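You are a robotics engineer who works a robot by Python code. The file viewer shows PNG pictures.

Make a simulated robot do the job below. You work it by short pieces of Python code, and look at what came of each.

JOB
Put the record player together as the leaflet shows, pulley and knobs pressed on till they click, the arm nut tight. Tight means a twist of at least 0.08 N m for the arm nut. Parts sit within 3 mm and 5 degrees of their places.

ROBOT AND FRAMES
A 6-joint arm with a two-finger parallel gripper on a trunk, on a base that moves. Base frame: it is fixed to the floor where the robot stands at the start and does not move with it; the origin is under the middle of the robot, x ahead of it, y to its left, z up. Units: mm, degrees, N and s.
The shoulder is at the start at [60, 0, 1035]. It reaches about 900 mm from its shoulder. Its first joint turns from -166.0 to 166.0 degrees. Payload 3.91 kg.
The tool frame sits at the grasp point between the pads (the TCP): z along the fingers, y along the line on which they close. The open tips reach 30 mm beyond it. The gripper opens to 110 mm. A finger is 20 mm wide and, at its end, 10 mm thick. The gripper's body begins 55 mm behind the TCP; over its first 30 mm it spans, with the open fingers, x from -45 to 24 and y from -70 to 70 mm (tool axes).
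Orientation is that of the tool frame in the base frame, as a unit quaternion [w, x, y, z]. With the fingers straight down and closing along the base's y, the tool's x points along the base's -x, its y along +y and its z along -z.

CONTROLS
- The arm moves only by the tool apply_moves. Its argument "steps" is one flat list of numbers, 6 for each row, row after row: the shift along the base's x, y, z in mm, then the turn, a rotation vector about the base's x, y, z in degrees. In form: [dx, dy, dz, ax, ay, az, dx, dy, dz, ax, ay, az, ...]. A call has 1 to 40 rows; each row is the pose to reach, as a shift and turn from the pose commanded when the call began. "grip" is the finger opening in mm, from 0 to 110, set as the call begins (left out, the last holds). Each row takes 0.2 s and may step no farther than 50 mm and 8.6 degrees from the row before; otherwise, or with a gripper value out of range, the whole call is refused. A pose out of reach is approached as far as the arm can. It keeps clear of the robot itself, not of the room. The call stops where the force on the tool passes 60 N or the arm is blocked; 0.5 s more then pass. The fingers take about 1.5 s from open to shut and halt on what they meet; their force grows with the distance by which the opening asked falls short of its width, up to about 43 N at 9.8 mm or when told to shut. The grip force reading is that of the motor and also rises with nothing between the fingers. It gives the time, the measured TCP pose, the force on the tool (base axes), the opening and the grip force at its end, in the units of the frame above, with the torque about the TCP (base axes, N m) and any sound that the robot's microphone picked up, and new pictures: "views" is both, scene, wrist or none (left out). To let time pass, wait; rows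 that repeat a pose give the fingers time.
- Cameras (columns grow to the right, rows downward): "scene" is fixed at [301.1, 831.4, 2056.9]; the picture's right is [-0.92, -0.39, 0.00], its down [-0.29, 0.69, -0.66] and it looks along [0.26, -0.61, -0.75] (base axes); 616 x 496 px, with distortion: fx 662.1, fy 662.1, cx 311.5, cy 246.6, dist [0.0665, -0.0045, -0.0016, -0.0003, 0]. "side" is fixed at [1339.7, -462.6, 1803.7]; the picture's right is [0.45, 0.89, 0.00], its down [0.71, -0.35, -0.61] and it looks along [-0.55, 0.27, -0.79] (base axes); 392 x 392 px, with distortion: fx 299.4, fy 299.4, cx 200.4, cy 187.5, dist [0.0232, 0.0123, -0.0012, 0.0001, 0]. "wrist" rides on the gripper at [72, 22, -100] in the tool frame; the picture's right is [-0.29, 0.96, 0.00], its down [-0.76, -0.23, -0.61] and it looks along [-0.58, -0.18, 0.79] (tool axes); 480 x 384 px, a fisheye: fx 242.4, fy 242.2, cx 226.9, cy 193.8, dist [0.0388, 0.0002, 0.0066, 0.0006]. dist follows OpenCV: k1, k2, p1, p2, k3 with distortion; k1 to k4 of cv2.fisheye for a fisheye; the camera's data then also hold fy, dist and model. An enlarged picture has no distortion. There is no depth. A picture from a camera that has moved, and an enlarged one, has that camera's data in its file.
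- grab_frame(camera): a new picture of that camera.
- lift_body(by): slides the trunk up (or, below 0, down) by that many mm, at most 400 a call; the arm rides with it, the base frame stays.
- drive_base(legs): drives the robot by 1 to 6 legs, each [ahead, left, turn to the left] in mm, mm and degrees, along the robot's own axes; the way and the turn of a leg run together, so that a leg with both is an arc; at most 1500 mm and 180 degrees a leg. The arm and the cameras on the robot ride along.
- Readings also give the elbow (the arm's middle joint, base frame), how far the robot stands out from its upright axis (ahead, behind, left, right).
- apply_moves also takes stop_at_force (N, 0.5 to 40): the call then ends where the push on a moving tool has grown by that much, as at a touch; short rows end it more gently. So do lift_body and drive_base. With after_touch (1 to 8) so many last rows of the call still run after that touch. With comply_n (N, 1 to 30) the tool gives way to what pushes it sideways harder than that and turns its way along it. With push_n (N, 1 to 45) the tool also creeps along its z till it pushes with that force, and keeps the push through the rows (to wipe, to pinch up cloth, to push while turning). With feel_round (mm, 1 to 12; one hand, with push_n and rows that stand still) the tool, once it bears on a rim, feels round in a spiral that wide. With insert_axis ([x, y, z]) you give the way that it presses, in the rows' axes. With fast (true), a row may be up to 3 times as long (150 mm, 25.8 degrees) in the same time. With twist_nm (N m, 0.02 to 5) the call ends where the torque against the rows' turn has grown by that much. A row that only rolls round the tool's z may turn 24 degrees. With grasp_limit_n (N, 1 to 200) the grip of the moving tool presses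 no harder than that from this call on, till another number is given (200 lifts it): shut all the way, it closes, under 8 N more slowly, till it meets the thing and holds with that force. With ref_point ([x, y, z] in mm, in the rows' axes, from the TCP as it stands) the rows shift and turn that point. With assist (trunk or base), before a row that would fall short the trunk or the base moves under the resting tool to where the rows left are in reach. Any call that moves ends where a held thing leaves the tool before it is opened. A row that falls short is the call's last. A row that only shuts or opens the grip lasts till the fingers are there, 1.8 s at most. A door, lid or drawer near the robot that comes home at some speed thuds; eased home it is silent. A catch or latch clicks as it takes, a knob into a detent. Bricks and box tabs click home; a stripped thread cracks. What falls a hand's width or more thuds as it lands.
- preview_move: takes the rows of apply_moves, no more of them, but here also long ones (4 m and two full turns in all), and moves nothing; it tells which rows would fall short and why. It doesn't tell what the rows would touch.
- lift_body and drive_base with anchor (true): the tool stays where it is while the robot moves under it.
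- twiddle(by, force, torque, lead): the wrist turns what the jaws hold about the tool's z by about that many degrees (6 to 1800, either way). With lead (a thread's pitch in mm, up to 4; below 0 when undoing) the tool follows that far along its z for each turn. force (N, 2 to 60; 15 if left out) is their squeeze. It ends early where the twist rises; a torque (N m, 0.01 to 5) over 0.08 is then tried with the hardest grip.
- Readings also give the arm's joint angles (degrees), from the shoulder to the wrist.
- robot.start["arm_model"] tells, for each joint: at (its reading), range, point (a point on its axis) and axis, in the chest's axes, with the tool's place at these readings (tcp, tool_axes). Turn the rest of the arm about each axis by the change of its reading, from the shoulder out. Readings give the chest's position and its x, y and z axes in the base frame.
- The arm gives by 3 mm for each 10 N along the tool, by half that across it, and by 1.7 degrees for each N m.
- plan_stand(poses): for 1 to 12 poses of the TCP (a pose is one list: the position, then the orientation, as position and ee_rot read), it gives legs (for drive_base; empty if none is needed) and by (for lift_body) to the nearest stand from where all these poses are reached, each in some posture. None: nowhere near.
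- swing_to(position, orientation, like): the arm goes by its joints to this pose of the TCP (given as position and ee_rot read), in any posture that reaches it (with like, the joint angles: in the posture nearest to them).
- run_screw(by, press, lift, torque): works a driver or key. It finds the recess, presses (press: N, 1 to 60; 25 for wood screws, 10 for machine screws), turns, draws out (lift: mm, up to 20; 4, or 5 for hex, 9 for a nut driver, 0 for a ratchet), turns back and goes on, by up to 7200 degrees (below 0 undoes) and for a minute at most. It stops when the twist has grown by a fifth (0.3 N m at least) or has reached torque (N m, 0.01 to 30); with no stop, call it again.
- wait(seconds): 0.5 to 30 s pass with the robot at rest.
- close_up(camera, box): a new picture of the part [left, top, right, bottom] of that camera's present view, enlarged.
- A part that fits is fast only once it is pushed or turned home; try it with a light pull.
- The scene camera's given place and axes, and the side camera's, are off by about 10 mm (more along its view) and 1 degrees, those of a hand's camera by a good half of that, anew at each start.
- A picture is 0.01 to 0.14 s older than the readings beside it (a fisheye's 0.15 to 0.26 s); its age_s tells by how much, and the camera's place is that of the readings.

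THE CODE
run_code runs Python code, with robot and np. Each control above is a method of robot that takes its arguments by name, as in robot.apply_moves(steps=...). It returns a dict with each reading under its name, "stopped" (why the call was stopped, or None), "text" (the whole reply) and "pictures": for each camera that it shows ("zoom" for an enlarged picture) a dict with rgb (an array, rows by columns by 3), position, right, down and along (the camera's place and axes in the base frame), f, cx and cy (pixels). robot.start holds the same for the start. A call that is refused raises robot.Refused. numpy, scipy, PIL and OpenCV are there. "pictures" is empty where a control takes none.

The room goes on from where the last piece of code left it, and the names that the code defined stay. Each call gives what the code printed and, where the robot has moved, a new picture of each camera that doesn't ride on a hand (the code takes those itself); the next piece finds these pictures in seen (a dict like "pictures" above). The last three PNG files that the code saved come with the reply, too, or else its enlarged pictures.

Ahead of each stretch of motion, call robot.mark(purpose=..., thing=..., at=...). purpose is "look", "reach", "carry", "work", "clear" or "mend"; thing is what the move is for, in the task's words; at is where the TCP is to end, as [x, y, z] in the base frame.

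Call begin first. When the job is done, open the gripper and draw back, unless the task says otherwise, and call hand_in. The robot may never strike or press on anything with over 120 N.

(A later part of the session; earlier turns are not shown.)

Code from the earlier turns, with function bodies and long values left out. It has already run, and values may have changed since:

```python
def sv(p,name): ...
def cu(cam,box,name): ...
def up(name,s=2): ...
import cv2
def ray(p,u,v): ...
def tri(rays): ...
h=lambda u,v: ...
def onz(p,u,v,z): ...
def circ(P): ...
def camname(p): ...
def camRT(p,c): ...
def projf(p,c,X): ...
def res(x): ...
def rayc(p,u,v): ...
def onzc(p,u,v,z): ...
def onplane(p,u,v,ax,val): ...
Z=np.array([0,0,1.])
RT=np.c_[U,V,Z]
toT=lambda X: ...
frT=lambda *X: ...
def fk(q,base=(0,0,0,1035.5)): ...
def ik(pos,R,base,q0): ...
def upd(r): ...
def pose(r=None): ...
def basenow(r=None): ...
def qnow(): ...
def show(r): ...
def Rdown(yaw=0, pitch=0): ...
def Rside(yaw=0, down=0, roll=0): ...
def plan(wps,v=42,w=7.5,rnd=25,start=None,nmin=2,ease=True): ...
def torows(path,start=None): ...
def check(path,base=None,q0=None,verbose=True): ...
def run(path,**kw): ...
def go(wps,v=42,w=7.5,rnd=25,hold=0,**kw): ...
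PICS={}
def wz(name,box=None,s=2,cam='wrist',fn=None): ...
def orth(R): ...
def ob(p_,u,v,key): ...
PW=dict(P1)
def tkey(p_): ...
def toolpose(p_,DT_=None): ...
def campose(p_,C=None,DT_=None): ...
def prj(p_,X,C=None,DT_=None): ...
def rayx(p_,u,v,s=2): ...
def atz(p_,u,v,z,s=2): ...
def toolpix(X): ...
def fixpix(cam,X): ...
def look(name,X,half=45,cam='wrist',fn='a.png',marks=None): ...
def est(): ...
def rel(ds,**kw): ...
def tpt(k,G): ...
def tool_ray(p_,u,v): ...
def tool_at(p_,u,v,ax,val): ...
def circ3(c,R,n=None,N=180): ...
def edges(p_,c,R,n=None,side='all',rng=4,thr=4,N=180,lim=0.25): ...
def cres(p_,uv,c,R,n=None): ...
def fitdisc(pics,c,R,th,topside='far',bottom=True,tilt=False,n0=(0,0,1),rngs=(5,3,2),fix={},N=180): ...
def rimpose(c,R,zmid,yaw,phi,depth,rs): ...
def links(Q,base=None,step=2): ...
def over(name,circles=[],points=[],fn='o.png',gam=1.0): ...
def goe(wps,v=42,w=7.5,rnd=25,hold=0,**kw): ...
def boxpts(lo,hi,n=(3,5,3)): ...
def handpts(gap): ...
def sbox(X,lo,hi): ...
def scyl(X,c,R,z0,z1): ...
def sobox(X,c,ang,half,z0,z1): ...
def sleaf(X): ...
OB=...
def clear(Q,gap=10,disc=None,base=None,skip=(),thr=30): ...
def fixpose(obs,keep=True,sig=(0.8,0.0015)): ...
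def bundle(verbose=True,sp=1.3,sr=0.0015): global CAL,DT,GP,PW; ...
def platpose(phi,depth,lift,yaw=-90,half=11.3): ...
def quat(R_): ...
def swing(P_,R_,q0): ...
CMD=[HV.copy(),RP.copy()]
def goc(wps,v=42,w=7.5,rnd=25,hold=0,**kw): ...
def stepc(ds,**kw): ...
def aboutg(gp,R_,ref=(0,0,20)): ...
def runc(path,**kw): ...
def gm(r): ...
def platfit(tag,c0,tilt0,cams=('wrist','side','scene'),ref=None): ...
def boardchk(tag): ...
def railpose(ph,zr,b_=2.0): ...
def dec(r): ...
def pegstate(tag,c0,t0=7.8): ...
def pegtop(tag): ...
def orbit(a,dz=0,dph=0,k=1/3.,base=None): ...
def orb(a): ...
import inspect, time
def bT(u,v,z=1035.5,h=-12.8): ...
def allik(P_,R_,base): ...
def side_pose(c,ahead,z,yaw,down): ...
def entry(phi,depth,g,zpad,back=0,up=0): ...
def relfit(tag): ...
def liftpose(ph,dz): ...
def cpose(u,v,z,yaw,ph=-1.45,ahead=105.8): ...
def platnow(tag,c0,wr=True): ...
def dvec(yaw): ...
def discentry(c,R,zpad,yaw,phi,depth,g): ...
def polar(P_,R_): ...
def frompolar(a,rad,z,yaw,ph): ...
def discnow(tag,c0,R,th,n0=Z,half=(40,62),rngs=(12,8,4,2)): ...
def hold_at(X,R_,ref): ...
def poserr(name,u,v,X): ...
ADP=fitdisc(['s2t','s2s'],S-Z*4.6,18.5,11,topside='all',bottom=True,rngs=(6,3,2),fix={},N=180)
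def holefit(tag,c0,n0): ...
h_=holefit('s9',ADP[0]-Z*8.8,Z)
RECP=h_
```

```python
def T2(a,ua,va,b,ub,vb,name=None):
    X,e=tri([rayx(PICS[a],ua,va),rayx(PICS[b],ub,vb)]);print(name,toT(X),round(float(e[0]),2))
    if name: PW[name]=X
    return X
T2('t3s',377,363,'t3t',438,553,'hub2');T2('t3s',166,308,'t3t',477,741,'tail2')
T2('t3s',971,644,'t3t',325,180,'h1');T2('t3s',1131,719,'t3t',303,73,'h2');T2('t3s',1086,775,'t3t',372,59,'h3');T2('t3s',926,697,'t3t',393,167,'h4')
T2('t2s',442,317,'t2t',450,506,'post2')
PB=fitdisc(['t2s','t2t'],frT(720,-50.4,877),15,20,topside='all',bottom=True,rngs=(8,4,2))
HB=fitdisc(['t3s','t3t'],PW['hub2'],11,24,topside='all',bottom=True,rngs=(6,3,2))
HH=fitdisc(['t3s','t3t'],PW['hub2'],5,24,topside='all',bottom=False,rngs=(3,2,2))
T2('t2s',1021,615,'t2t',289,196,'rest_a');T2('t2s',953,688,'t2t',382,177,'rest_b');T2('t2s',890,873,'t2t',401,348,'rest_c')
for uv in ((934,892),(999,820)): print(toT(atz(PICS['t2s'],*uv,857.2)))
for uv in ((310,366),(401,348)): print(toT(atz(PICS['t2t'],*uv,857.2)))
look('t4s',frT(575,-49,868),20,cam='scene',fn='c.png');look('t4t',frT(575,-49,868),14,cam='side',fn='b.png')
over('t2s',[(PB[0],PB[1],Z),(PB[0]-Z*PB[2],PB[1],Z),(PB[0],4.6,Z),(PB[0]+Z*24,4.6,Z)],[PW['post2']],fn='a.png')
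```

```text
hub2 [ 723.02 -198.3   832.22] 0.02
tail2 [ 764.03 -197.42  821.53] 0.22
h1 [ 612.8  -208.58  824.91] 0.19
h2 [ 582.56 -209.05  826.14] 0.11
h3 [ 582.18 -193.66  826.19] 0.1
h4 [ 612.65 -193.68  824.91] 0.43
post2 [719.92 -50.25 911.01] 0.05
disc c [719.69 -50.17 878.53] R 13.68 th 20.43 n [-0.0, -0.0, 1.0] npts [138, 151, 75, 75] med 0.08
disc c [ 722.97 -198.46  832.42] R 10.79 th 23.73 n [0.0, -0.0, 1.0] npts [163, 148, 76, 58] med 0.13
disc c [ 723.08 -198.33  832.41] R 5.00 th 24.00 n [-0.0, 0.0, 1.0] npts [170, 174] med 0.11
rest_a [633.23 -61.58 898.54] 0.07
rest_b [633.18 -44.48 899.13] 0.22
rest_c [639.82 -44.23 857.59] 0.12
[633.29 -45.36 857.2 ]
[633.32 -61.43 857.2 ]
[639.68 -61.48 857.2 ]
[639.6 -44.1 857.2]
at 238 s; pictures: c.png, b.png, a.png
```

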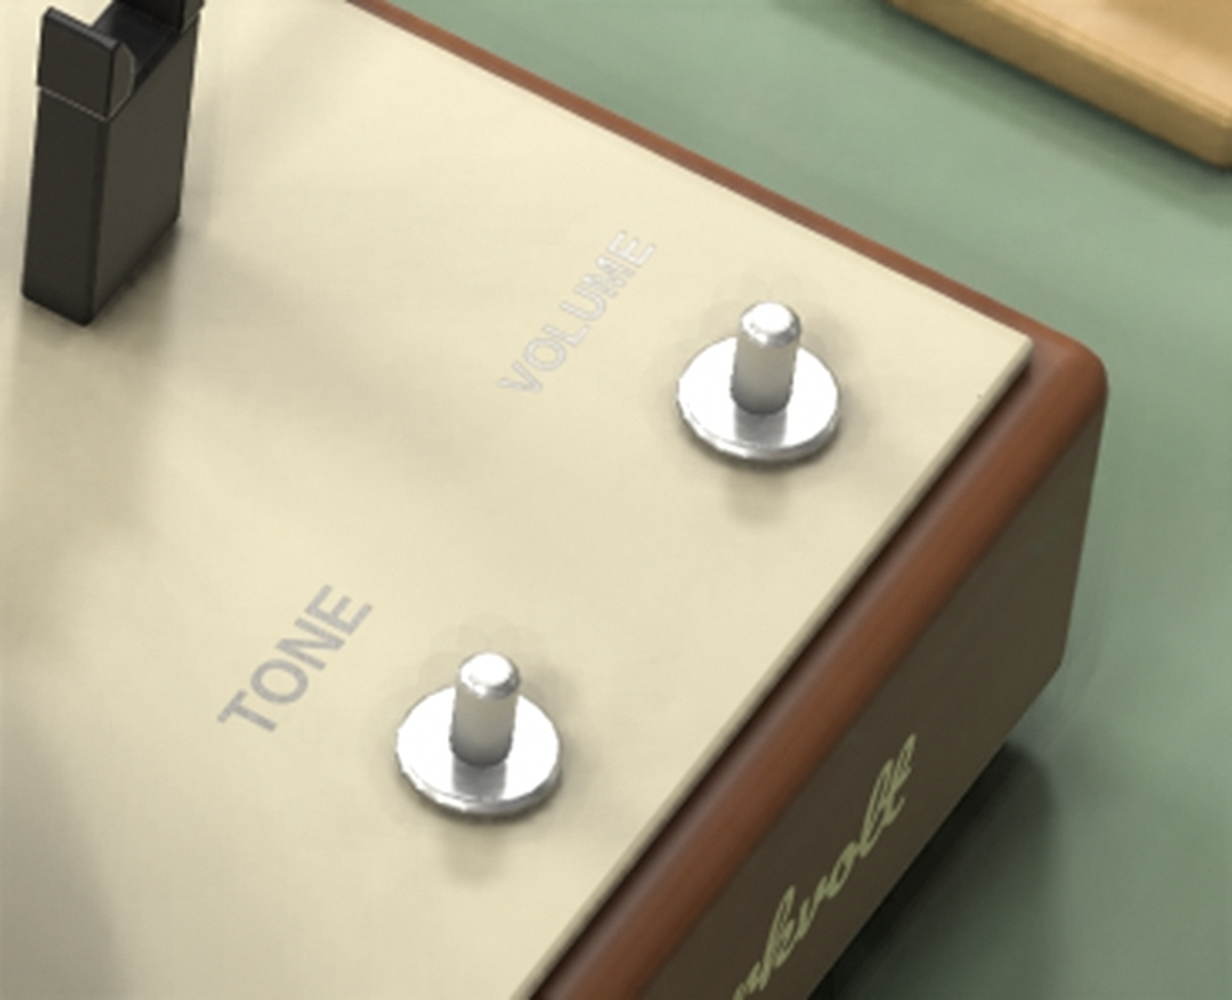

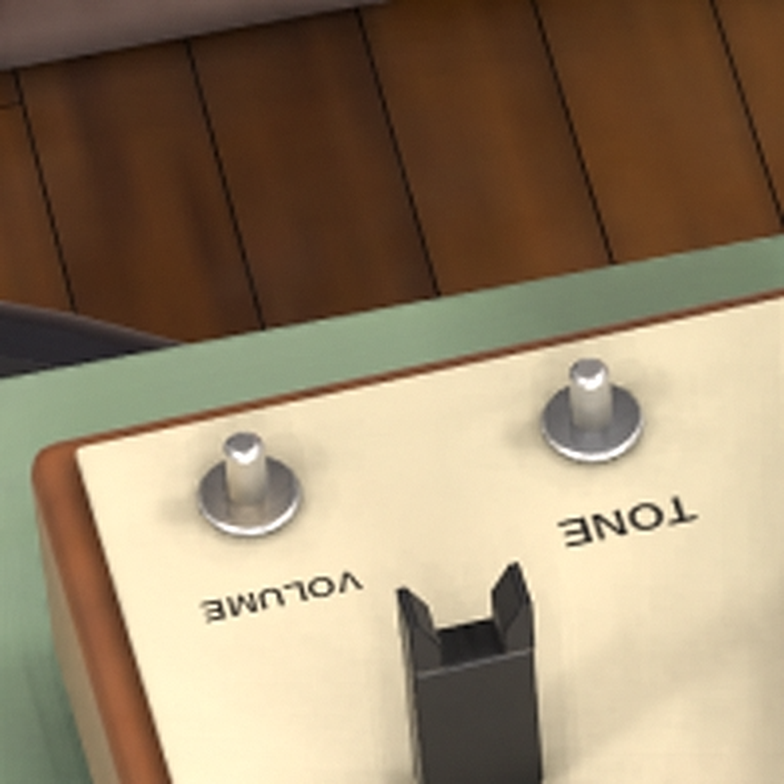

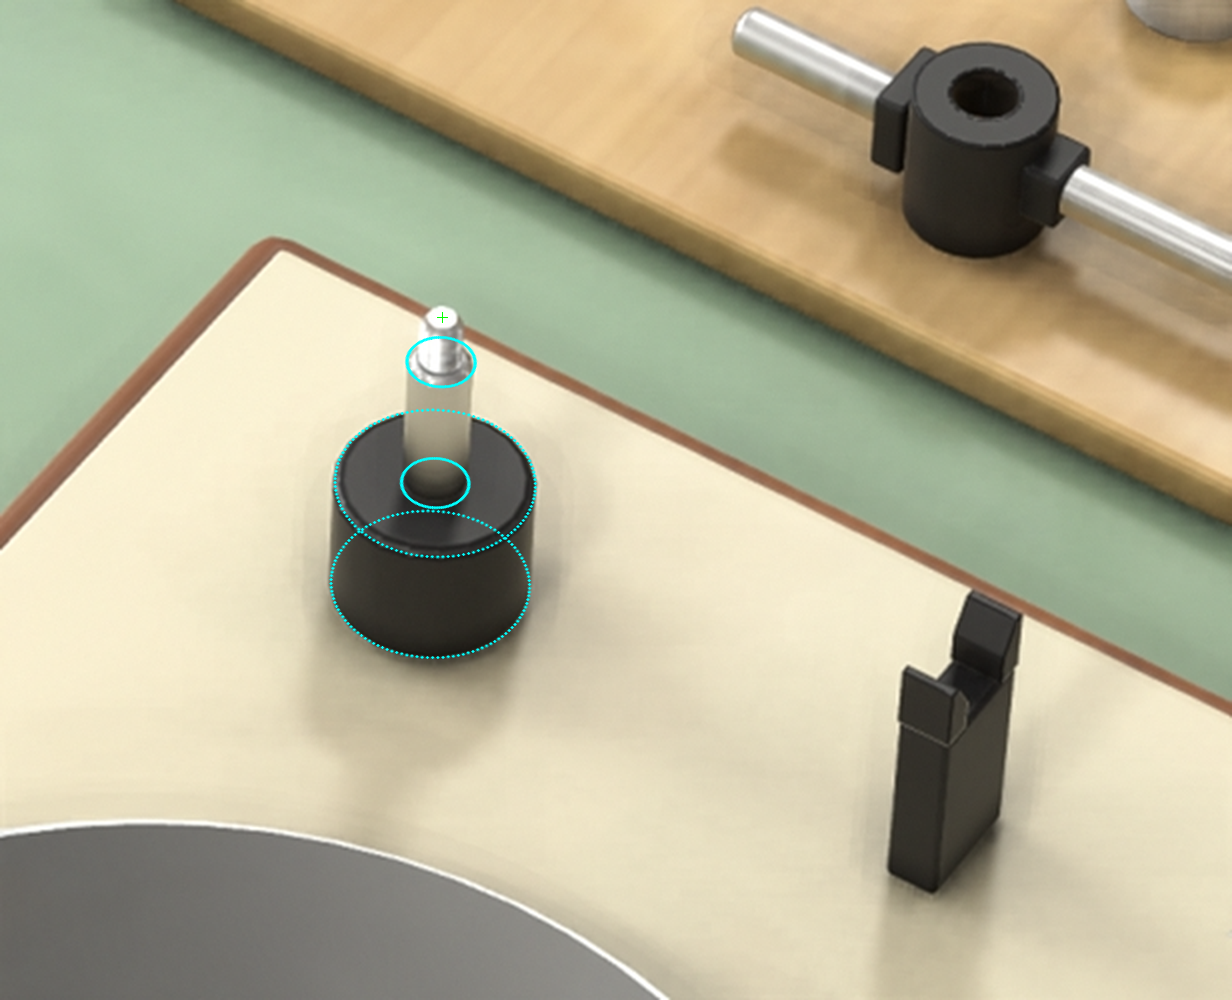

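```python
T2('t4s',771,319,'t4t',242,444,'vol2');T2('t4s',489,668,'t4t',588,370,'tone2')
PW['hub2']=(HB[0]+HH[0]+PW['hub2'])/3;PW['post2']=frT(719.85,-50.25,911)
OB['platter']=lambda X:scyl(X,(659.7,99.8),92,857,888)
OB['record']=lambda X:scyl(X,(685,-489),44,807,836)
Rt=Rdown(1.3,0);Pt=PW['hub2']*[1,1,0]+Z*844.5
Ph=Pt+Z*62
q1,e=ik(Ph,Rt,basenow(),np.array([0,40,80,0,50,0.]));print(q1,e)
for st in (frompolar(66,318,1018,-3,6),frompolar(60,310,1025,-3,10),frompolar(50,310,1030,-3,15)):
    q0,_=ik(*st,basenow(),qnow())
    Q=np.array([q0+(q1-q0)*t for t in np.linspace(0,1,31)])
    print(toT(st[0]),q0.round());clear(Q,gap=34,thr=40)
links(Q,None,5)
```

```text
vol2 [575.61 -75.25 869.99] 0.07
tone2 [573.95 -22.35 870.22] 0.01
[ 0.47 37.79 89.97  0.01 52.24 -2.05] 1.251499209283515e-13
[ 610.     87.32 1018.  ] [-66.  35. 116.  74. -75.  63.]
clearances {('fing', 'spindle'): (35.8, 10), ('rail', 'spindle'): (29.3, 12), ('fing', 'platter'): (8.2, 15), ('rail', 'platter'): (37.9, 17), ('fing', 'plinth'): (8.5, 24), ('rail', 'post'): (16.2, 21), ('fing', 'post'): (1.7, 22), ('body', 'post'): (39.5, 20), ('fing', 'tonearm'): (37.4, 28)}
[ 633.66   65.38 1025.  ] [-60.  31. 118.  72. -68.  60.]
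clearances {('fing', 'platter'): (20.7, 15), ('rail', 'post'): (23.8, 20), ('fing', 'plinth'): (13.2, 24), ('fing', 'post'): (5.9, 21), ('fing', 'tonearm'): (38.2, 28)}
[ 674.06   34.59 1030.  ] [-50.  27. 117.  67. -57.  56.]
clearances {('fing', 'post'): (9.1, 20), ('rail', 'post'): (33.8, 18), ('fing', 'plinth'): (20.2, 24), ('fing', 'tonearm'): (39.4, 28)}
[-50.  27. 117.  67. -57.  56.] tcp [ 674.   35. 1030.] wrist [ 476.   45. 1083.] elbow [ 365.  -87. 1373.] cam [ 587.  111. 1077.]
[-42.  29. 113.  56. -38.  46.] tcp [ 714.   53. 1006.] wrist [ 527.   29. 1087.] elbow [ 388.  -94. 1368.] cam [ 617.  116. 1055.]
[-33.  31. 108.  45. -20.  37.] tcp [742.  50. 980.] wrist [ 577.    3. 1091.] elbow [ 410. -106. 1364.] cam [ 639.   99. 1032.]
[-25.  32. 104.  34.  -2.  27.] tcp [759.  23. 953.] wrist [ 623.  -34. 1096.] elbow [ 431. -122. 1358.] cam [ 653.   58. 1010.]
[-16.  34.  99.  22.  16.  17.] tcp [762. -30. 928.] wrist [ 664.  -80. 1101.] elbow [ 449. -142. 1353.] cam [660.  -6. 996.]
[-8. 36. 95. 11. 34.  8.] tcp [ 751. -106.  910.] wrist [ 698. -136. 1106.] elbow [ 464. -167. 1347.] cam [659. -87. 993.]
[ 0. 38. 90.  0. 52. -2.] tcp [ 723. -198.  906.] wrist [ 723. -198. 1112.] elbow [ 476. -195. 1341.] cam [ 651. -178. 1007.]
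[ 0. 38. 90.  0. 52. -2.] tcp [ 723. -198.  906.] wrist [ 723. -198. 1112.] elbow [ 476. -195. 1341.] cam [ 651. -178. 1007.]
at 238 s; pictures: none, as the robot has not moved
```

```python
Ph=Pt+Z*105;st=frompolar(56,310,1028,-3,12)
q1,e=ik(Ph,Rt,basenow(),np.array([0,40,80,0,50,0.]));q0,_=ik(*st,basenow(),qnow())
clear(np.array([q0+(q1-q0)*t for t in np.linspace(0,1,31)]),gap=34,thr=45)
wps=[(CMD[0]+frT(18,-2,55),Rside(-1,5)),st]
Q,e=check(plan(wps,v=42,rnd=25,start=tuple(CMD)));clear(Q,gap=34,thr=25)
robot.mark(purpose='reach',thing='tonearm',at=[float(a) for a in Pt])
r=goc(wps,v=42,rnd=25,grip=34)
r=swing(Ph,Rt,q1);CMD[0],CMD[1]=Ph,Rt
r=goc([(Pt+Z*30,Rt),(Pt,Rt)],v=30,rnd=10)
time.sleep(.7)
look('t5',PW['hub2'],70,fn='a.png',marks=['hub2'])
```

```text
clearances {('fing', 'platter'): (44.1, 15), ('fing', 'post'): (18.8, 22)}
rows 6 ik err 0.0 qmin [-81.  29. 118.  70. -84.  58.] qmax [-56.  53. 120.  82. -63.  81.] end [-56.  29. 118.  70. -63.  58.] maxstep 7.0
clearances {('fing', 'platter'): (13.3, 0)}
t 240.1 stop None | T [ 649.36   54.37 1027.5 ] zT [ 0.98 -0.05 -0.21] F [0.6  0.54 0.4 ] M [-0.    0.01 -0.04] gap 34.0 gf 0.1 q [-56.3, 29.1, 0.0, 117.9, 69.7, -63.4, 58.6]
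    ["joints allow a turn about the tool's z of: [110.0, -230.0]"]
   cmd [ 650.65   53.99 1028.  ] read-cmd [-1.29  0.39 -0.5 ]
t 244.2 stop None | T [ 723.99 -197.7   950.7 ] zT [ 0.  0. -1.] F [ 0.57 -0.28  0.9 ] M [-0.01  0.03  0.02] gap 34.0 gf 0.0 q [0.5, 33.3, 0.0, 88.1, 0.3, 58.6, -2.1]
t 245.6 stop None | T [ 723.93 -197.41  843.6 ] zT [-0.  0. -1.] F [ 0.02 -0.1  -0.4 ] M [-0.01  0.01  0.01] gap 34.0 gf 0.0 q [0.5, 45.1, 0.0, 91.4, 0.4, 43.6, -2.2]
    ["joints allow a turn about the tool's z of: [170.0, -170.0]"]
   cmd [ 723.02 -198.36  844.5 ] read-cmd [ 0.91  0.95 -0.9 ]
  pred t5 hub2 [484. 495.]
at 246 s; pictures: scene, side, a.png
```

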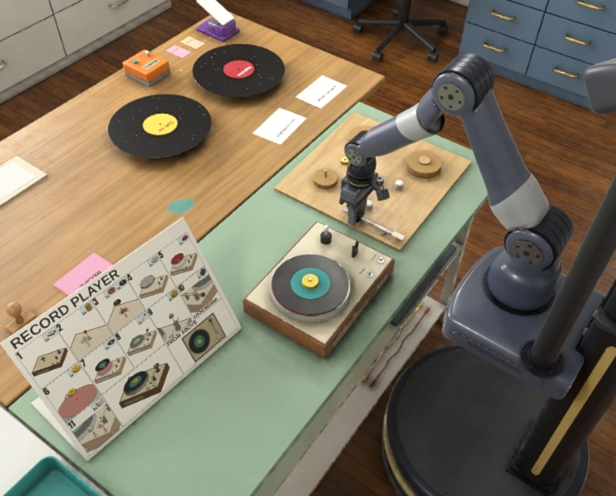

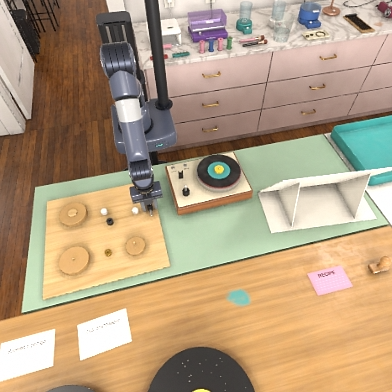

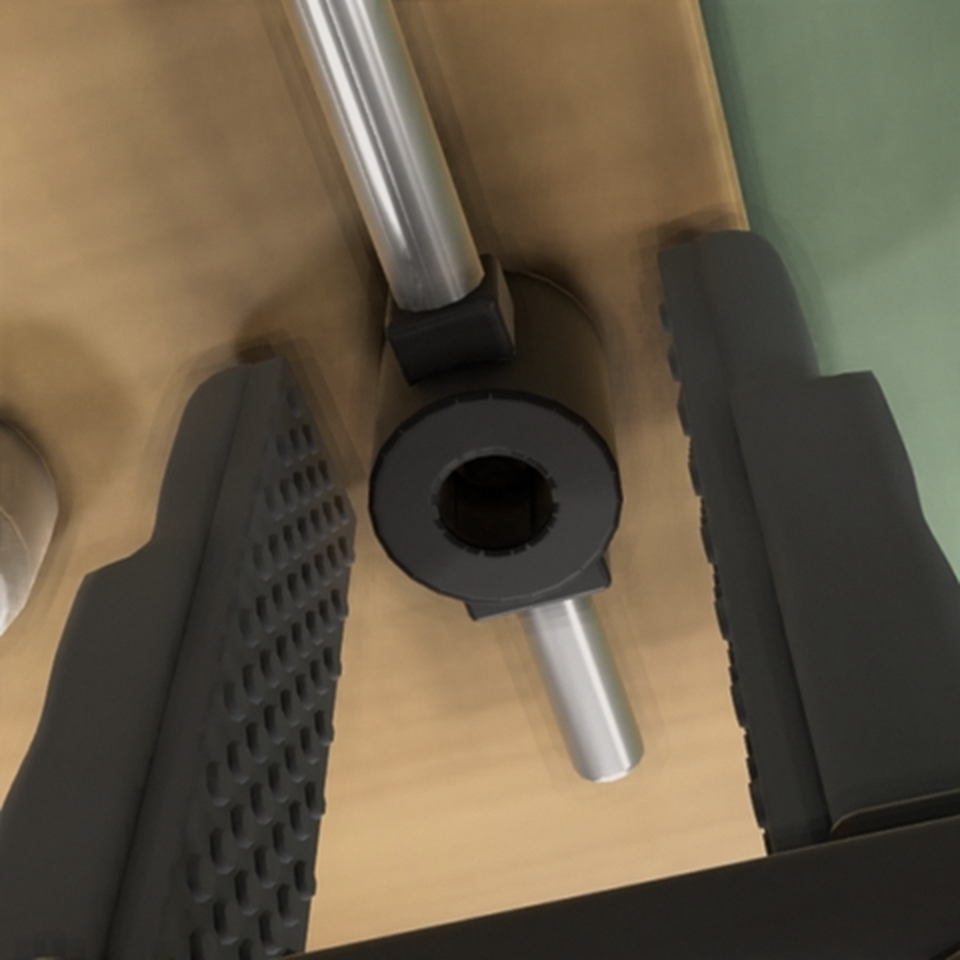

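```python
print(tool_at(PICS['t5'],496,502,2,12.1))
r=stepc([(0,0,0)],grip=0,grasp_limit_n=28)
time.sleep(.7)
look('t6',PW['hub2'],70,fn='a.png',marks=['hub2'])
look('t6t',frT(675,-200,825),21,cam='side',fn='b.png',marks=['hub2','tail2','h1','h2','h3','h4'])
look('t6s',frT(675,-200,825),32,cam='scene',fn='c.png',marks=['hub2','tail2','h1','h2','h3','h4'])
```

```text
[-0.65 -0.38 12.1 ]
t 246.6 stop None | T [ 723.19 -198.7   844.  ] zT [ 0. -0. -1.] F [ 0.83 -0.53  1.2 ] M [ 0.02 -0.02  0.01] gap 20.8 gf 24.2 q [0.3, 44.9, 0.0, 91.5, -0.2, 43.5, -1.6]
    ['mean force: [0.4, -0.23, 0.54]', "joints allow a turn about the tool's z of: [170.0, -170.0]"]
   cmd [ 723.02 -198.36  844.5 ] read-cmd [ 0.16 -0.33 -0.5 ]
  pred t6 hub2 [480. 495.]
  pred t6t hub2 [438. 553.]
  pred t6t tail2 [478. 742.]
  pred t6t h1 [324. 180.]
  pred t6t h2 [303.  73.]
  pred t6t h3 [372.  59.]
  pred t6t h4 [391. 166.]
  pred t6s hub2 [377. 362.]
  pred t6s tail2 [167. 307.]
  pred t6s h1 [970. 645.]
  pred t6s h2 [1132.  719.]
  pred t6s h3 [1085.  775.]
  pred t6s h4 [924. 698.]
at 247 s; pictures: scene, side, a.png, b.png, c.png
```

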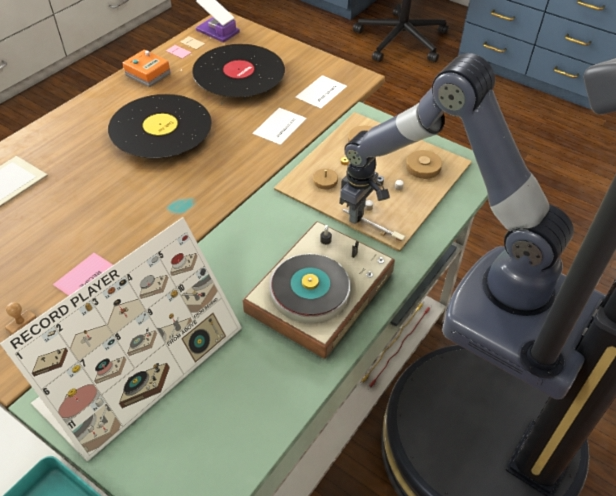

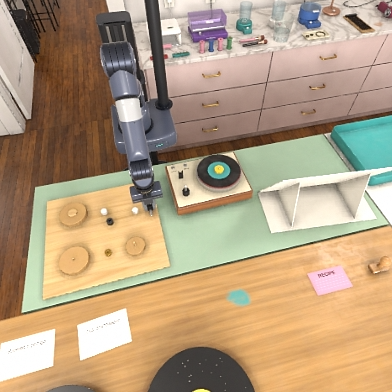

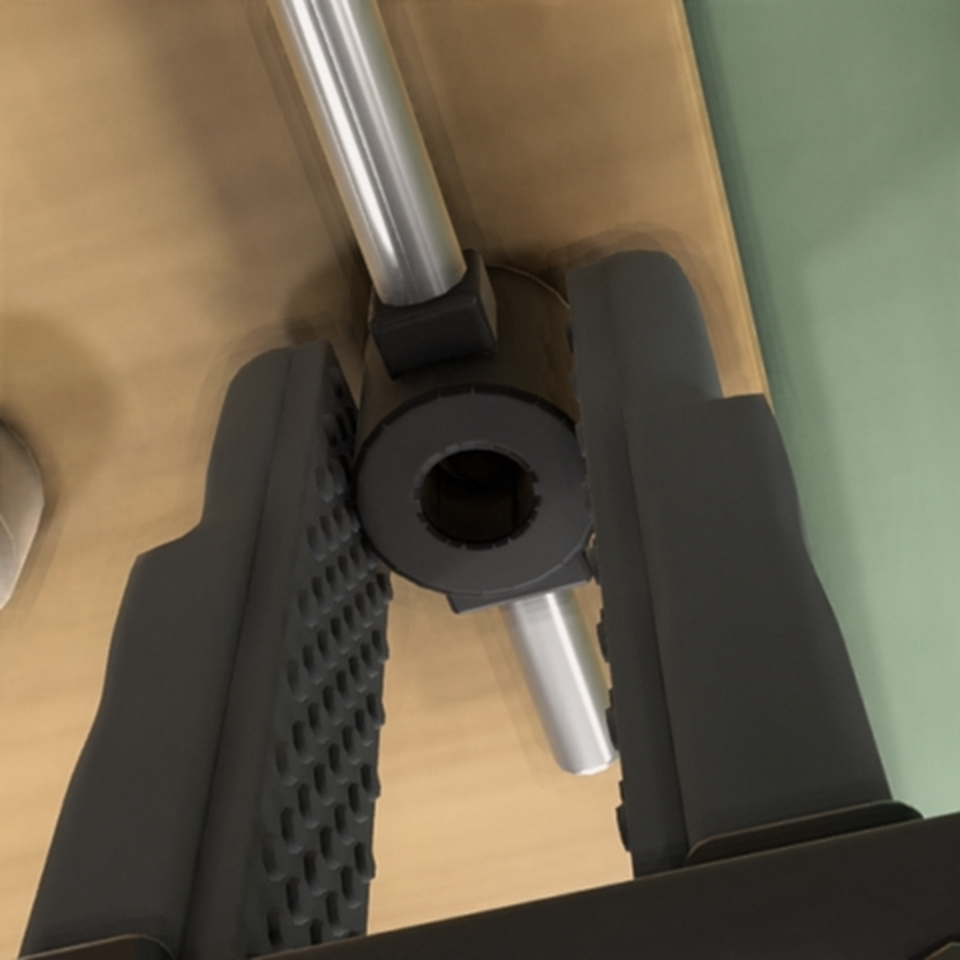

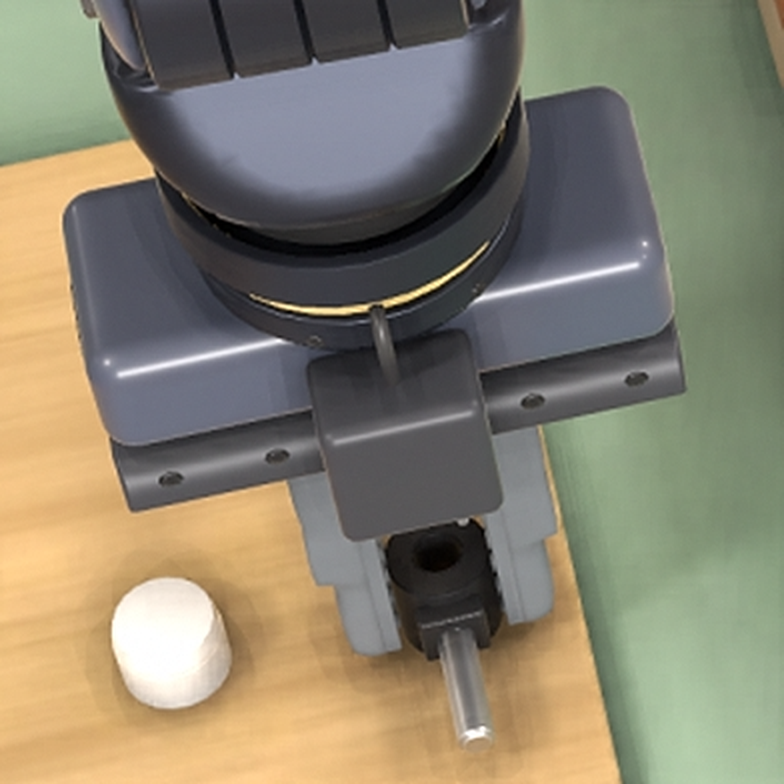

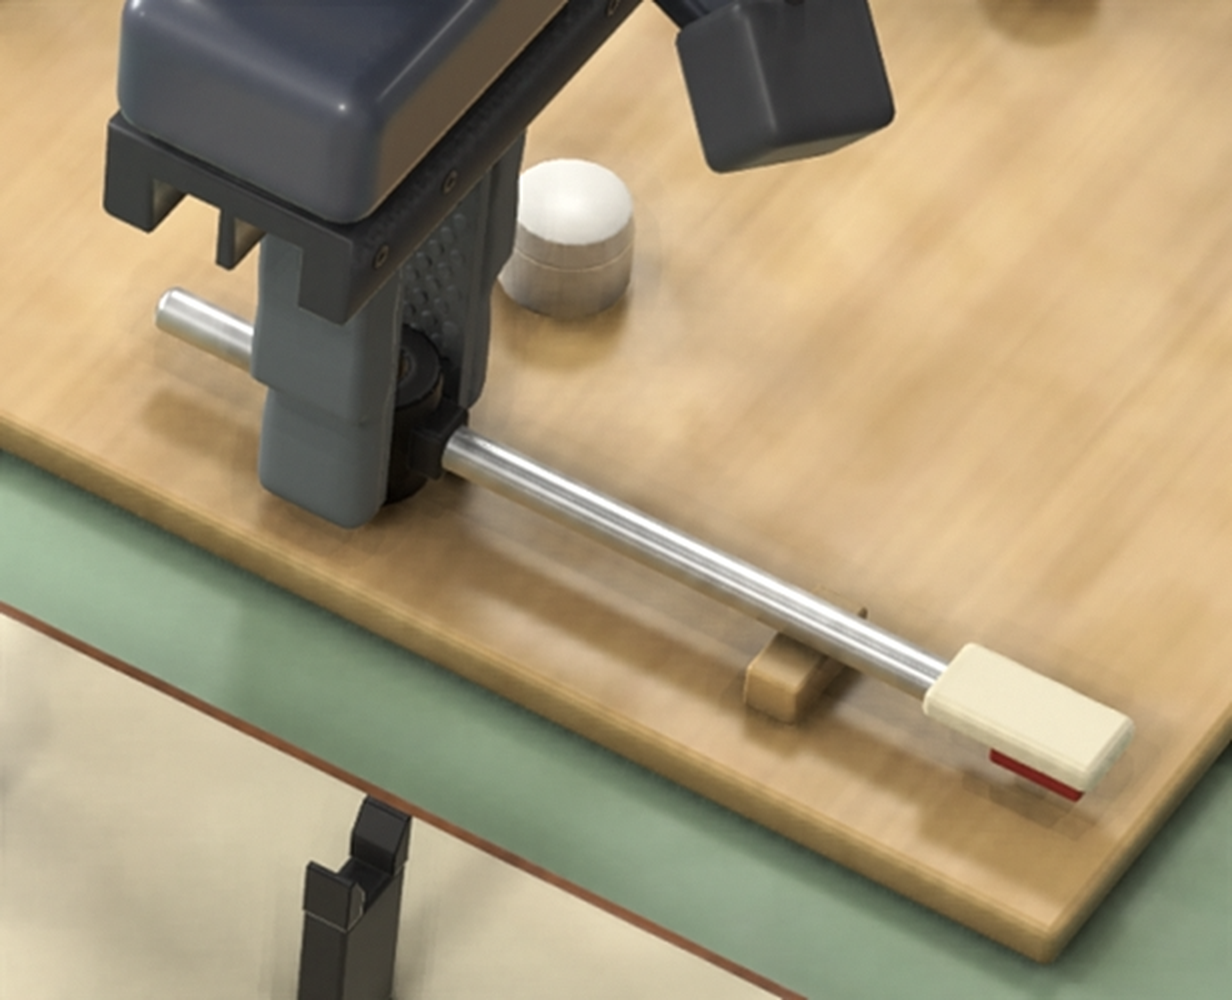

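```python
look('t7s',frT(690,-52,890),28,cam='scene')
def shift(a,b,box):
    A=cv2.cvtColor(np.asarray(PICS[a]['rgb']),cv2.COLOR_RGB2GRAY).astype(np.float32);B=cv2.cvtColor(np.asarray(PICS[b]['rgb']),cv2.COLOR_RGB2GRAY).astype(np.float32)
    l,t,r_,b_=[x//2 for x in box];M=np.eye(2,3,dtype=np.float32)
    cc,M=cv2.findTransformECC(A[t:b_,l:r_],B[t:b_,l:r_],M,cv2.MOTION_TRANSLATION);return round(cc,3),(M[:,2]*2).round(2)
print(shift('t2s','t7s',(860,680,1040,920)),shift('t2s','t7s',(300,480,560,680)),shift('t3s','t6s',(280,850,420,990)))
refh=CMD[1].T@(PW['hub2']-CMD[0]);print(refh,tool_at(PICS['t6'],478,496,2,12.1))
```

```text
(0.978, array([ 2.9 , -5.63], dtype=float32)) (0.994, array([ 3.41, -3.  ], dtype=float32)) (0.994, array([ 2.27, -2.25], dtype=float32))
[-0.   -0.   12.15] [-0.15  0.1  12.1 ]
at 247 s; pictures: a.png
```

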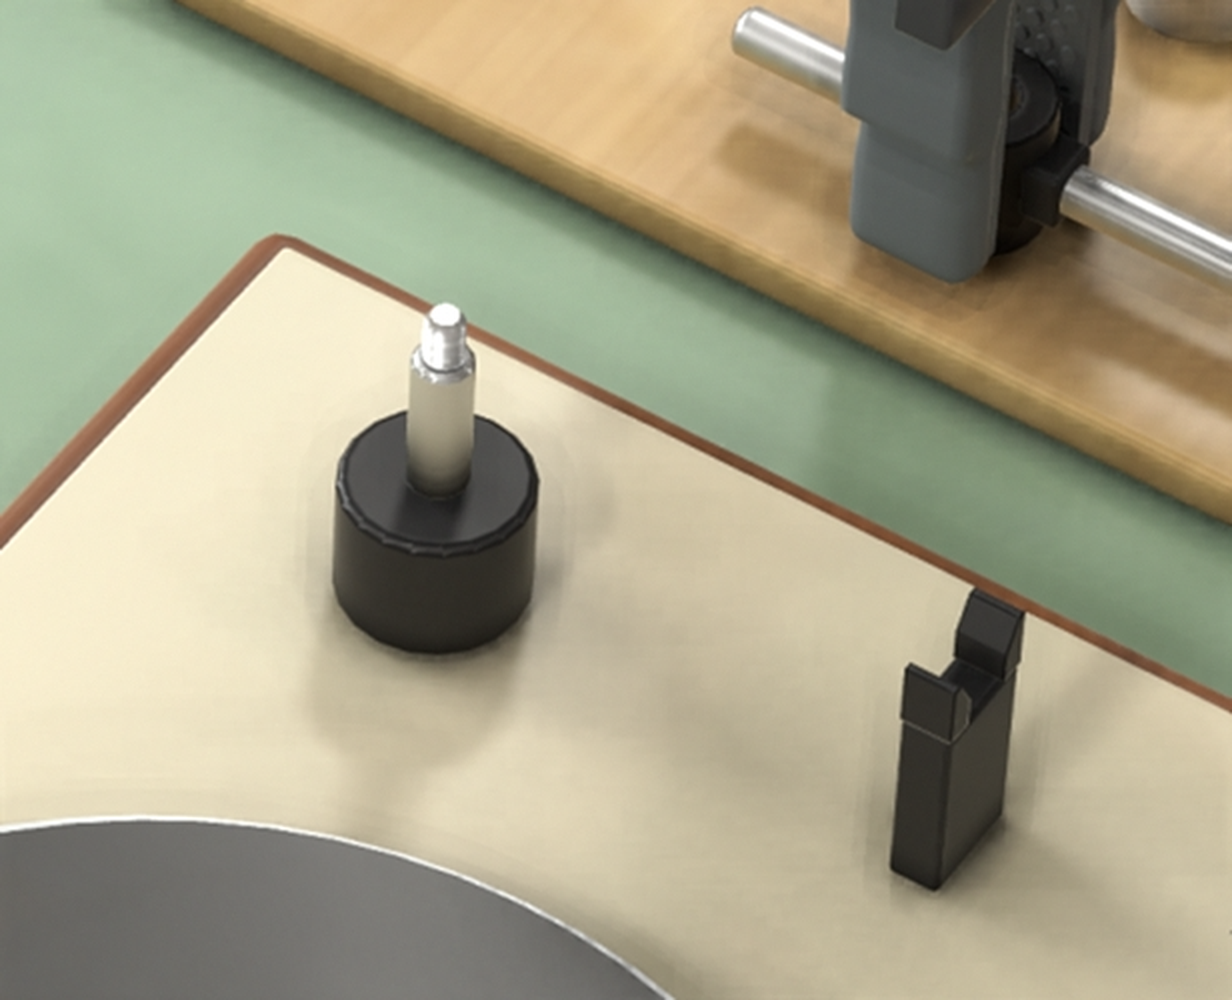

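```python
def ortho(name,c,half=12,z=None,res=0.1):
    p_=PICS[name];g=np.arange(-half,half,res);UU,VV=np.meshgrid(g,g,indexing='ij')
    X=np.stack([c[0]+UU,c[1]+VV,np.full(UU.shape,c[2])],-1)@RT.T
    uv=prj(p_,X)[0].astype(np.float32);im=np.asarray(p_['rgb'])
    if uv.min()<0 or uv[...,0].max()>im.shape[1] or uv[...,1].max()>im.shape[0]: return None
    return cv2.cvtColor(cv2.remap(im,uv[...,0],uv[...,1],cv2.INTER_CUBIC),cv2.COLOR_RGB2GRAY).astype(np.float32)
def wshift(a,b,c,half=12):
    A,B=ortho(a,c,half),ortho(b,c,half)
    if A is None or B is None: return None
    try:
        cc,M=cv2.findTransformECC(A,B,np.eye(2,3,dtype=np.float32),cv2.MOTION_TRANSLATION,(3,200,1e-6),None,9)
    except Exception as e: return 'x'
    return round(cc,2),round(float(M[1,2])*.1,2),round(float(M[0,2])*.1,2)
wz('t8',[222,195,402,365],cam='scene',fn='a.png')
for n in ['oc','ods','oes','ofs','ogs','ohs','q5s','q6s','q7s','s6s','t1s','t8']:
    print(n,[wshift('ohs',n,c) for c in ((575.6,-75.2,858),(574,-22.3,858),(774,-91,857),(763,205,857),(548,197,857))])
```

```text
oc [(0.94, 0.39, -0.28), (0.96, 0.27, -0.27), 'x', (0.99, 0.42, -0.11), (1.0, 0.29, -0.09)]
ods [(0.98, 0.03, -0.1), (0.97, 0.02, -0.11), (0.98, 0.05, -0.09), (0.99, 0.03, -0.05), None]
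oes [(0.99, -0.0, -0.02), (0.97, 0.05, -0.11), (0.99, 0.02, -0.11), (0.99, 0.05, -0.07), None]
ofs [(0.99, -0.0, 0.01), (0.98, 0.01, -0.04), (0.98, -0.02, -0.05), (1.0, 0.01, -0.01), (1.0, -0.08, 0.13)]
ogs [(0.99, 0.01, -0.0), (0.98, 0.02, -0.04), (0.99, 0.0, -0.03), (1.0, 0.01, 0.04), (1.0, -0.08, 0.06)]
ohs [(1.0, -0.0, 0.0), (1.0, 0.0, -0.0), (1.0, 0.0, -0.0), (1.0, 0.0, 0.0), (1.0, 0.0, -0.0)]
q5s [(0.96, 0.07, -0.1), (0.96, 0.08, -0.12), (0.99, 0.03, -0.08), (1.0, 0.01, -0.06), (0.99, -0.07, 0.24)]
q6s [(0.95, 0.03, -0.0), (0.96, 0.01, -0.0), (0.98, -0.03, -0.04), (0.99, -0.05, 0.05), (1.0, -0.09, 0.07)]
q7s [(0.95, 0.02, 0.03), (0.96, 0.01, 0.03), (1.0, -0.02, -0.0), (1.0, -0.04, 0.01), (1.0, 0.0, 0.02)]
s6s [(0.95, 0.03, -0.07), (0.97, 0.06, -0.06), (0.99, 0.02, -0.06), (1.0, 0.01, -0.02), (1.0, -0.01, 0.02)]
t1s [(0.95, 0.09, -0.06), (0.94, 0.04, -0.02), (0.99, 0.01, -0.13), None, None]
t8 [(0.94, 0.05, -0.4), (0.73, 0.16, -0.07), (0.99, 0.03, -0.89), (1.0, 0.6, -0.77), (1.0, 0.54, -0.3)]
at 247 s; pictures: a.png
```

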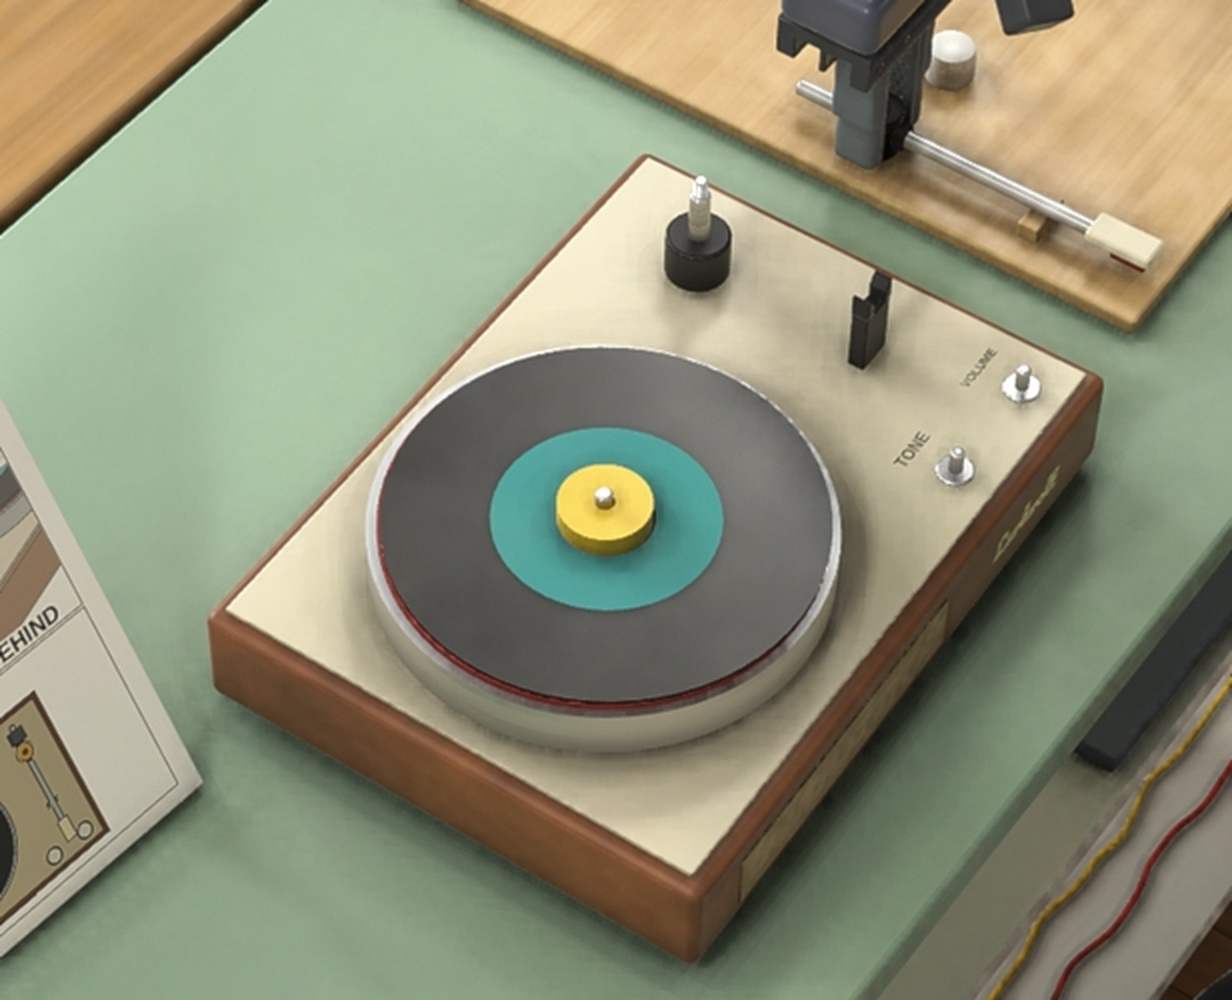

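```python
q0,_=ik(*st,basenow(),np.array([-56,29,118,70,-63,58.]))
Qs=np.array([q0+(q1-q0)*t for t in np.linspace(0.55,0.9,60)]);clear(Qs,gap=34,thr=45);links(Qs,None,12)
look('t7t',frT(680,-52,890),18,cam='side',fn='b.png')
PB2=fitdisc(['t7s','t7t'],PB[0],PB[1],PB[2],topside='all',bottom=True,rngs=(4,2,2));print('post shift',toT(PB2[0]-PB[0]))
dpl=(PB2[0]-PB[0])*[1,1,0];PW['post2']=PW['post2']+dpl
h_=holefit('t9',RECP[0],Z)
A2=fitdisc(['t9a','t9b'],ADP[0],18.6,9,topside='all',bottom=False,rngs=(8,4,2))
```

```text
clearances {('fing', 'post'): (19.3, 30)}
[-25.  32. 101.  32.   4.  25.] tcp [758.  36. 964.] wrist [ 632.  -30. 1111.] elbow [ 426. -125. 1361.] cam [ 651.   62. 1023.]
[-21.  32.  99.  27.  12.  21.] tcp [761.  11. 956.] wrist [ 651.  -52. 1117.] elbow [ 432. -135. 1360.] cam [ 655.   32. 1020.]
[-17.  32.  97.  22.  21.  16.] tcp [762. -20. 950.] wrist [ 669.  -76. 1124.] elbow [ 438. -146. 1359.] cam [ 659.   -2. 1019.]
[-13.  32.  95.  17.  30.  12.] tcp [759. -56. 945.] wrist [ 685. -102. 1131.] elbow [ 442. -157. 1358.] cam [ 660.  -40. 1020.]
[-9. 33. 93. 12. 38.  8.] tcp [753. -96. 943.] wrist [ 699. -130. 1138.] elbow [ 446. -168. 1358.] cam [ 660.  -80. 1025.]
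[-5. 33. 91.  7. 46.  4.] tcp [ 743. -136.  943.] wrist [ 710. -157. 1144.] elbow [ 449. -179. 1357.] cam [ 657. -119. 1033.]
disc c [719.67 -50.86 878.56] R 13.66 th 20.47 n [-0.0, -0.0, 1.0] npts [142, 150, 75, 75] med 0.07
post shift [-0.02 -0.69  0.03]
disc c [658.68  98.83 887.03] R 44.93 th 1.60 n [0.002, -0.0, 1.0] npts [180, 180] med 0.03
label vs adapter [-0.94 -0.78 -9.2 ]
disc c [659.39  99.14 896.15] R 18.62 th 9.00 n [0.0, -0.0, 1.0] npts [176, 179] med 0.05
at 247 s; pictures: b.png, c.png
```

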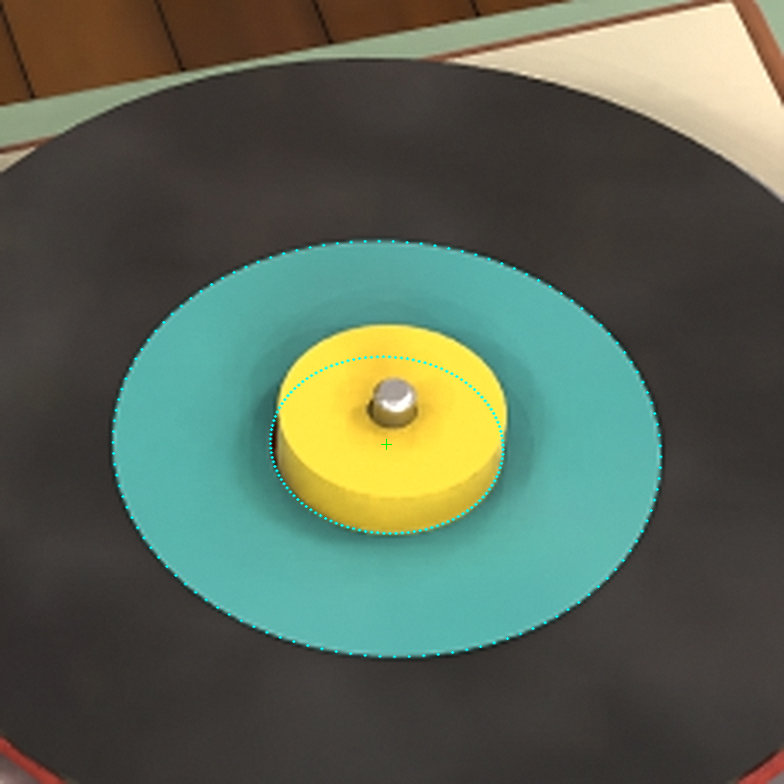

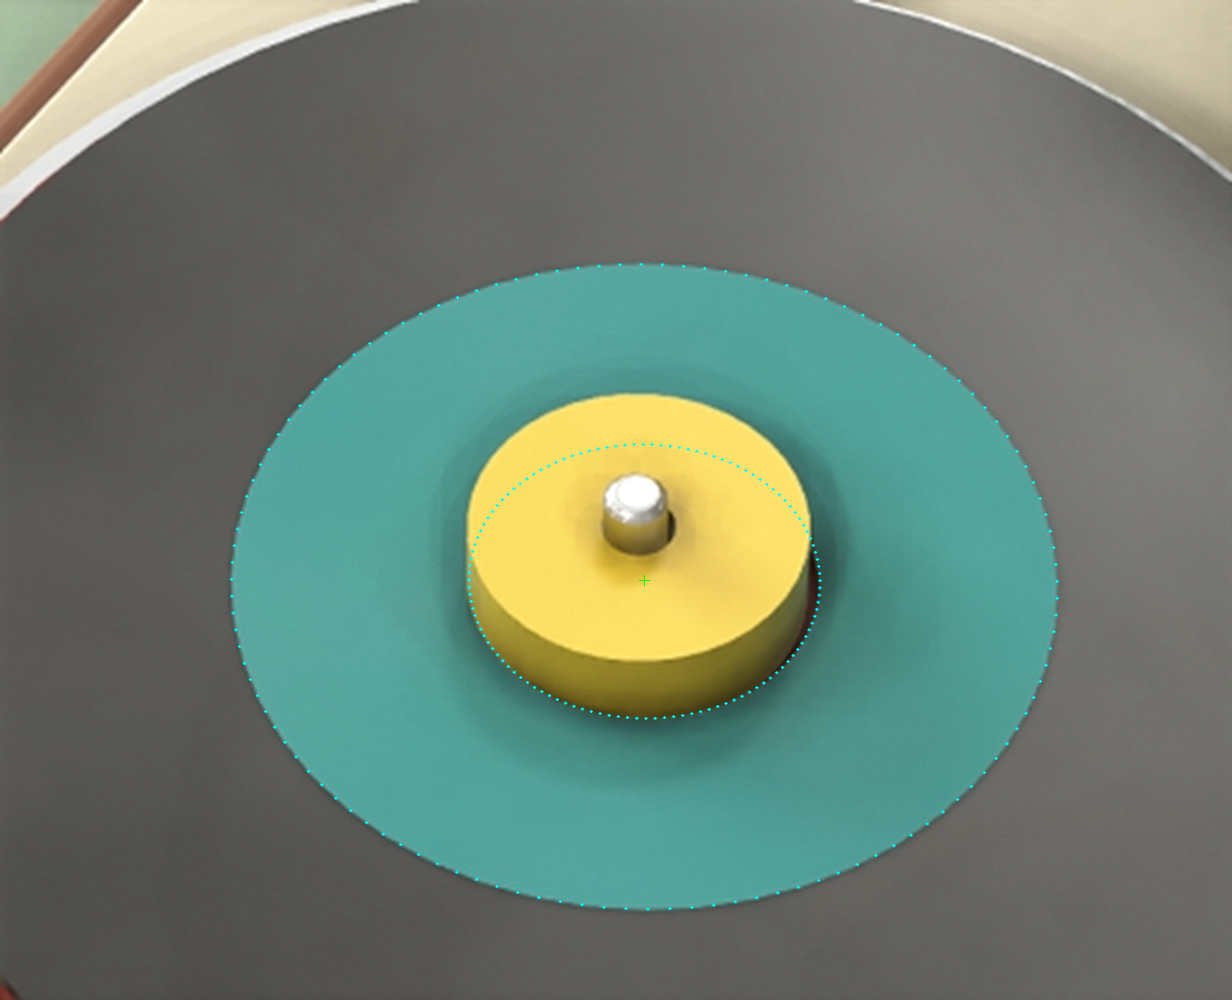

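```python
Rq=Rdown(1.85,0);endp=hold_at(PW['post2']+Z*28,Rq,refh)
wps=[(CMD[0]+Z*70,Rt),(frT(722,-160,968),Rq),(endp[0]+Z*20+frT(0,-14,0),Rq),endp]
path=plan(wps,v=36,rnd=22,start=tuple(CMD));Q,e=check(path);clear(Q,gap=21,thr=25,skip=('tonearm',))
robot.mark(purpose='carry',thing='tonearm',at=[float(a) for a in endp[0]-Z*36])
r=runc(path)
time.sleep(.7)
look('u1',PW['post2']+Z*10,70,fn='a.png',marks=['post2',refh])
look('u1t',frT(700,-51,915),18,cam='side',fn='b.png',marks=['post2',refh,(-41,0,22.8)])
look('u1s',frT(675,-51,915),34,cam='scene',fn='c.png',marks=['post2',refh,(-41,0,22.8)])
```

```text
rows 9 ik err 0.0 qmin [-18.  32.  84.   0.  45.  -2.] qmax [ 0. 44. 91.  0. 63. 16.] end [-18.  36.  84.   0.  60.  16.] maxstep 5.0
clearances {('fing', 'table'): (24.4, 0), ('fing', 'board'): (17.4, 0), ('fing', 'post'): (9.1, 8)}
t 249.0 stop None | T [719.67 -47.67 950.  ] zT [ 0. -0. -1.] F [ 0.66 -0.67 -1.1 ] M [ 0.01 -0.01  0.05] gap 20.8 gf 24.7 q [-18.4, 35.7, 0.0, 83.9, -0.2, 60.4, 16.6]
    ["joints allow a turn about the tool's z of: [150.0, -180.0]"]
   cmd [719.83 -50.94 951.15] read-cmd [-0.17  3.27 -1.15]
  pred u1 post2 [489. 456.]
  pred u1 [-0.   -0.   12.15] [520. 595.]
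  pred u1t post2 [424. 506.]
  pred u1t [-0.   -0.   12.15] [436. 405.]
  pred u1t (-41, 0, 22.8) [498. 628.]
  pred u1s post2 [401. 407.]
  pred u1s [-0.   -0.   12.15] [396. 304.]
  pred u1s (-41, 0, 22.8) [185. 246.]
at 249 s; pictures: scene, side, a.png, b.png, c.png
```

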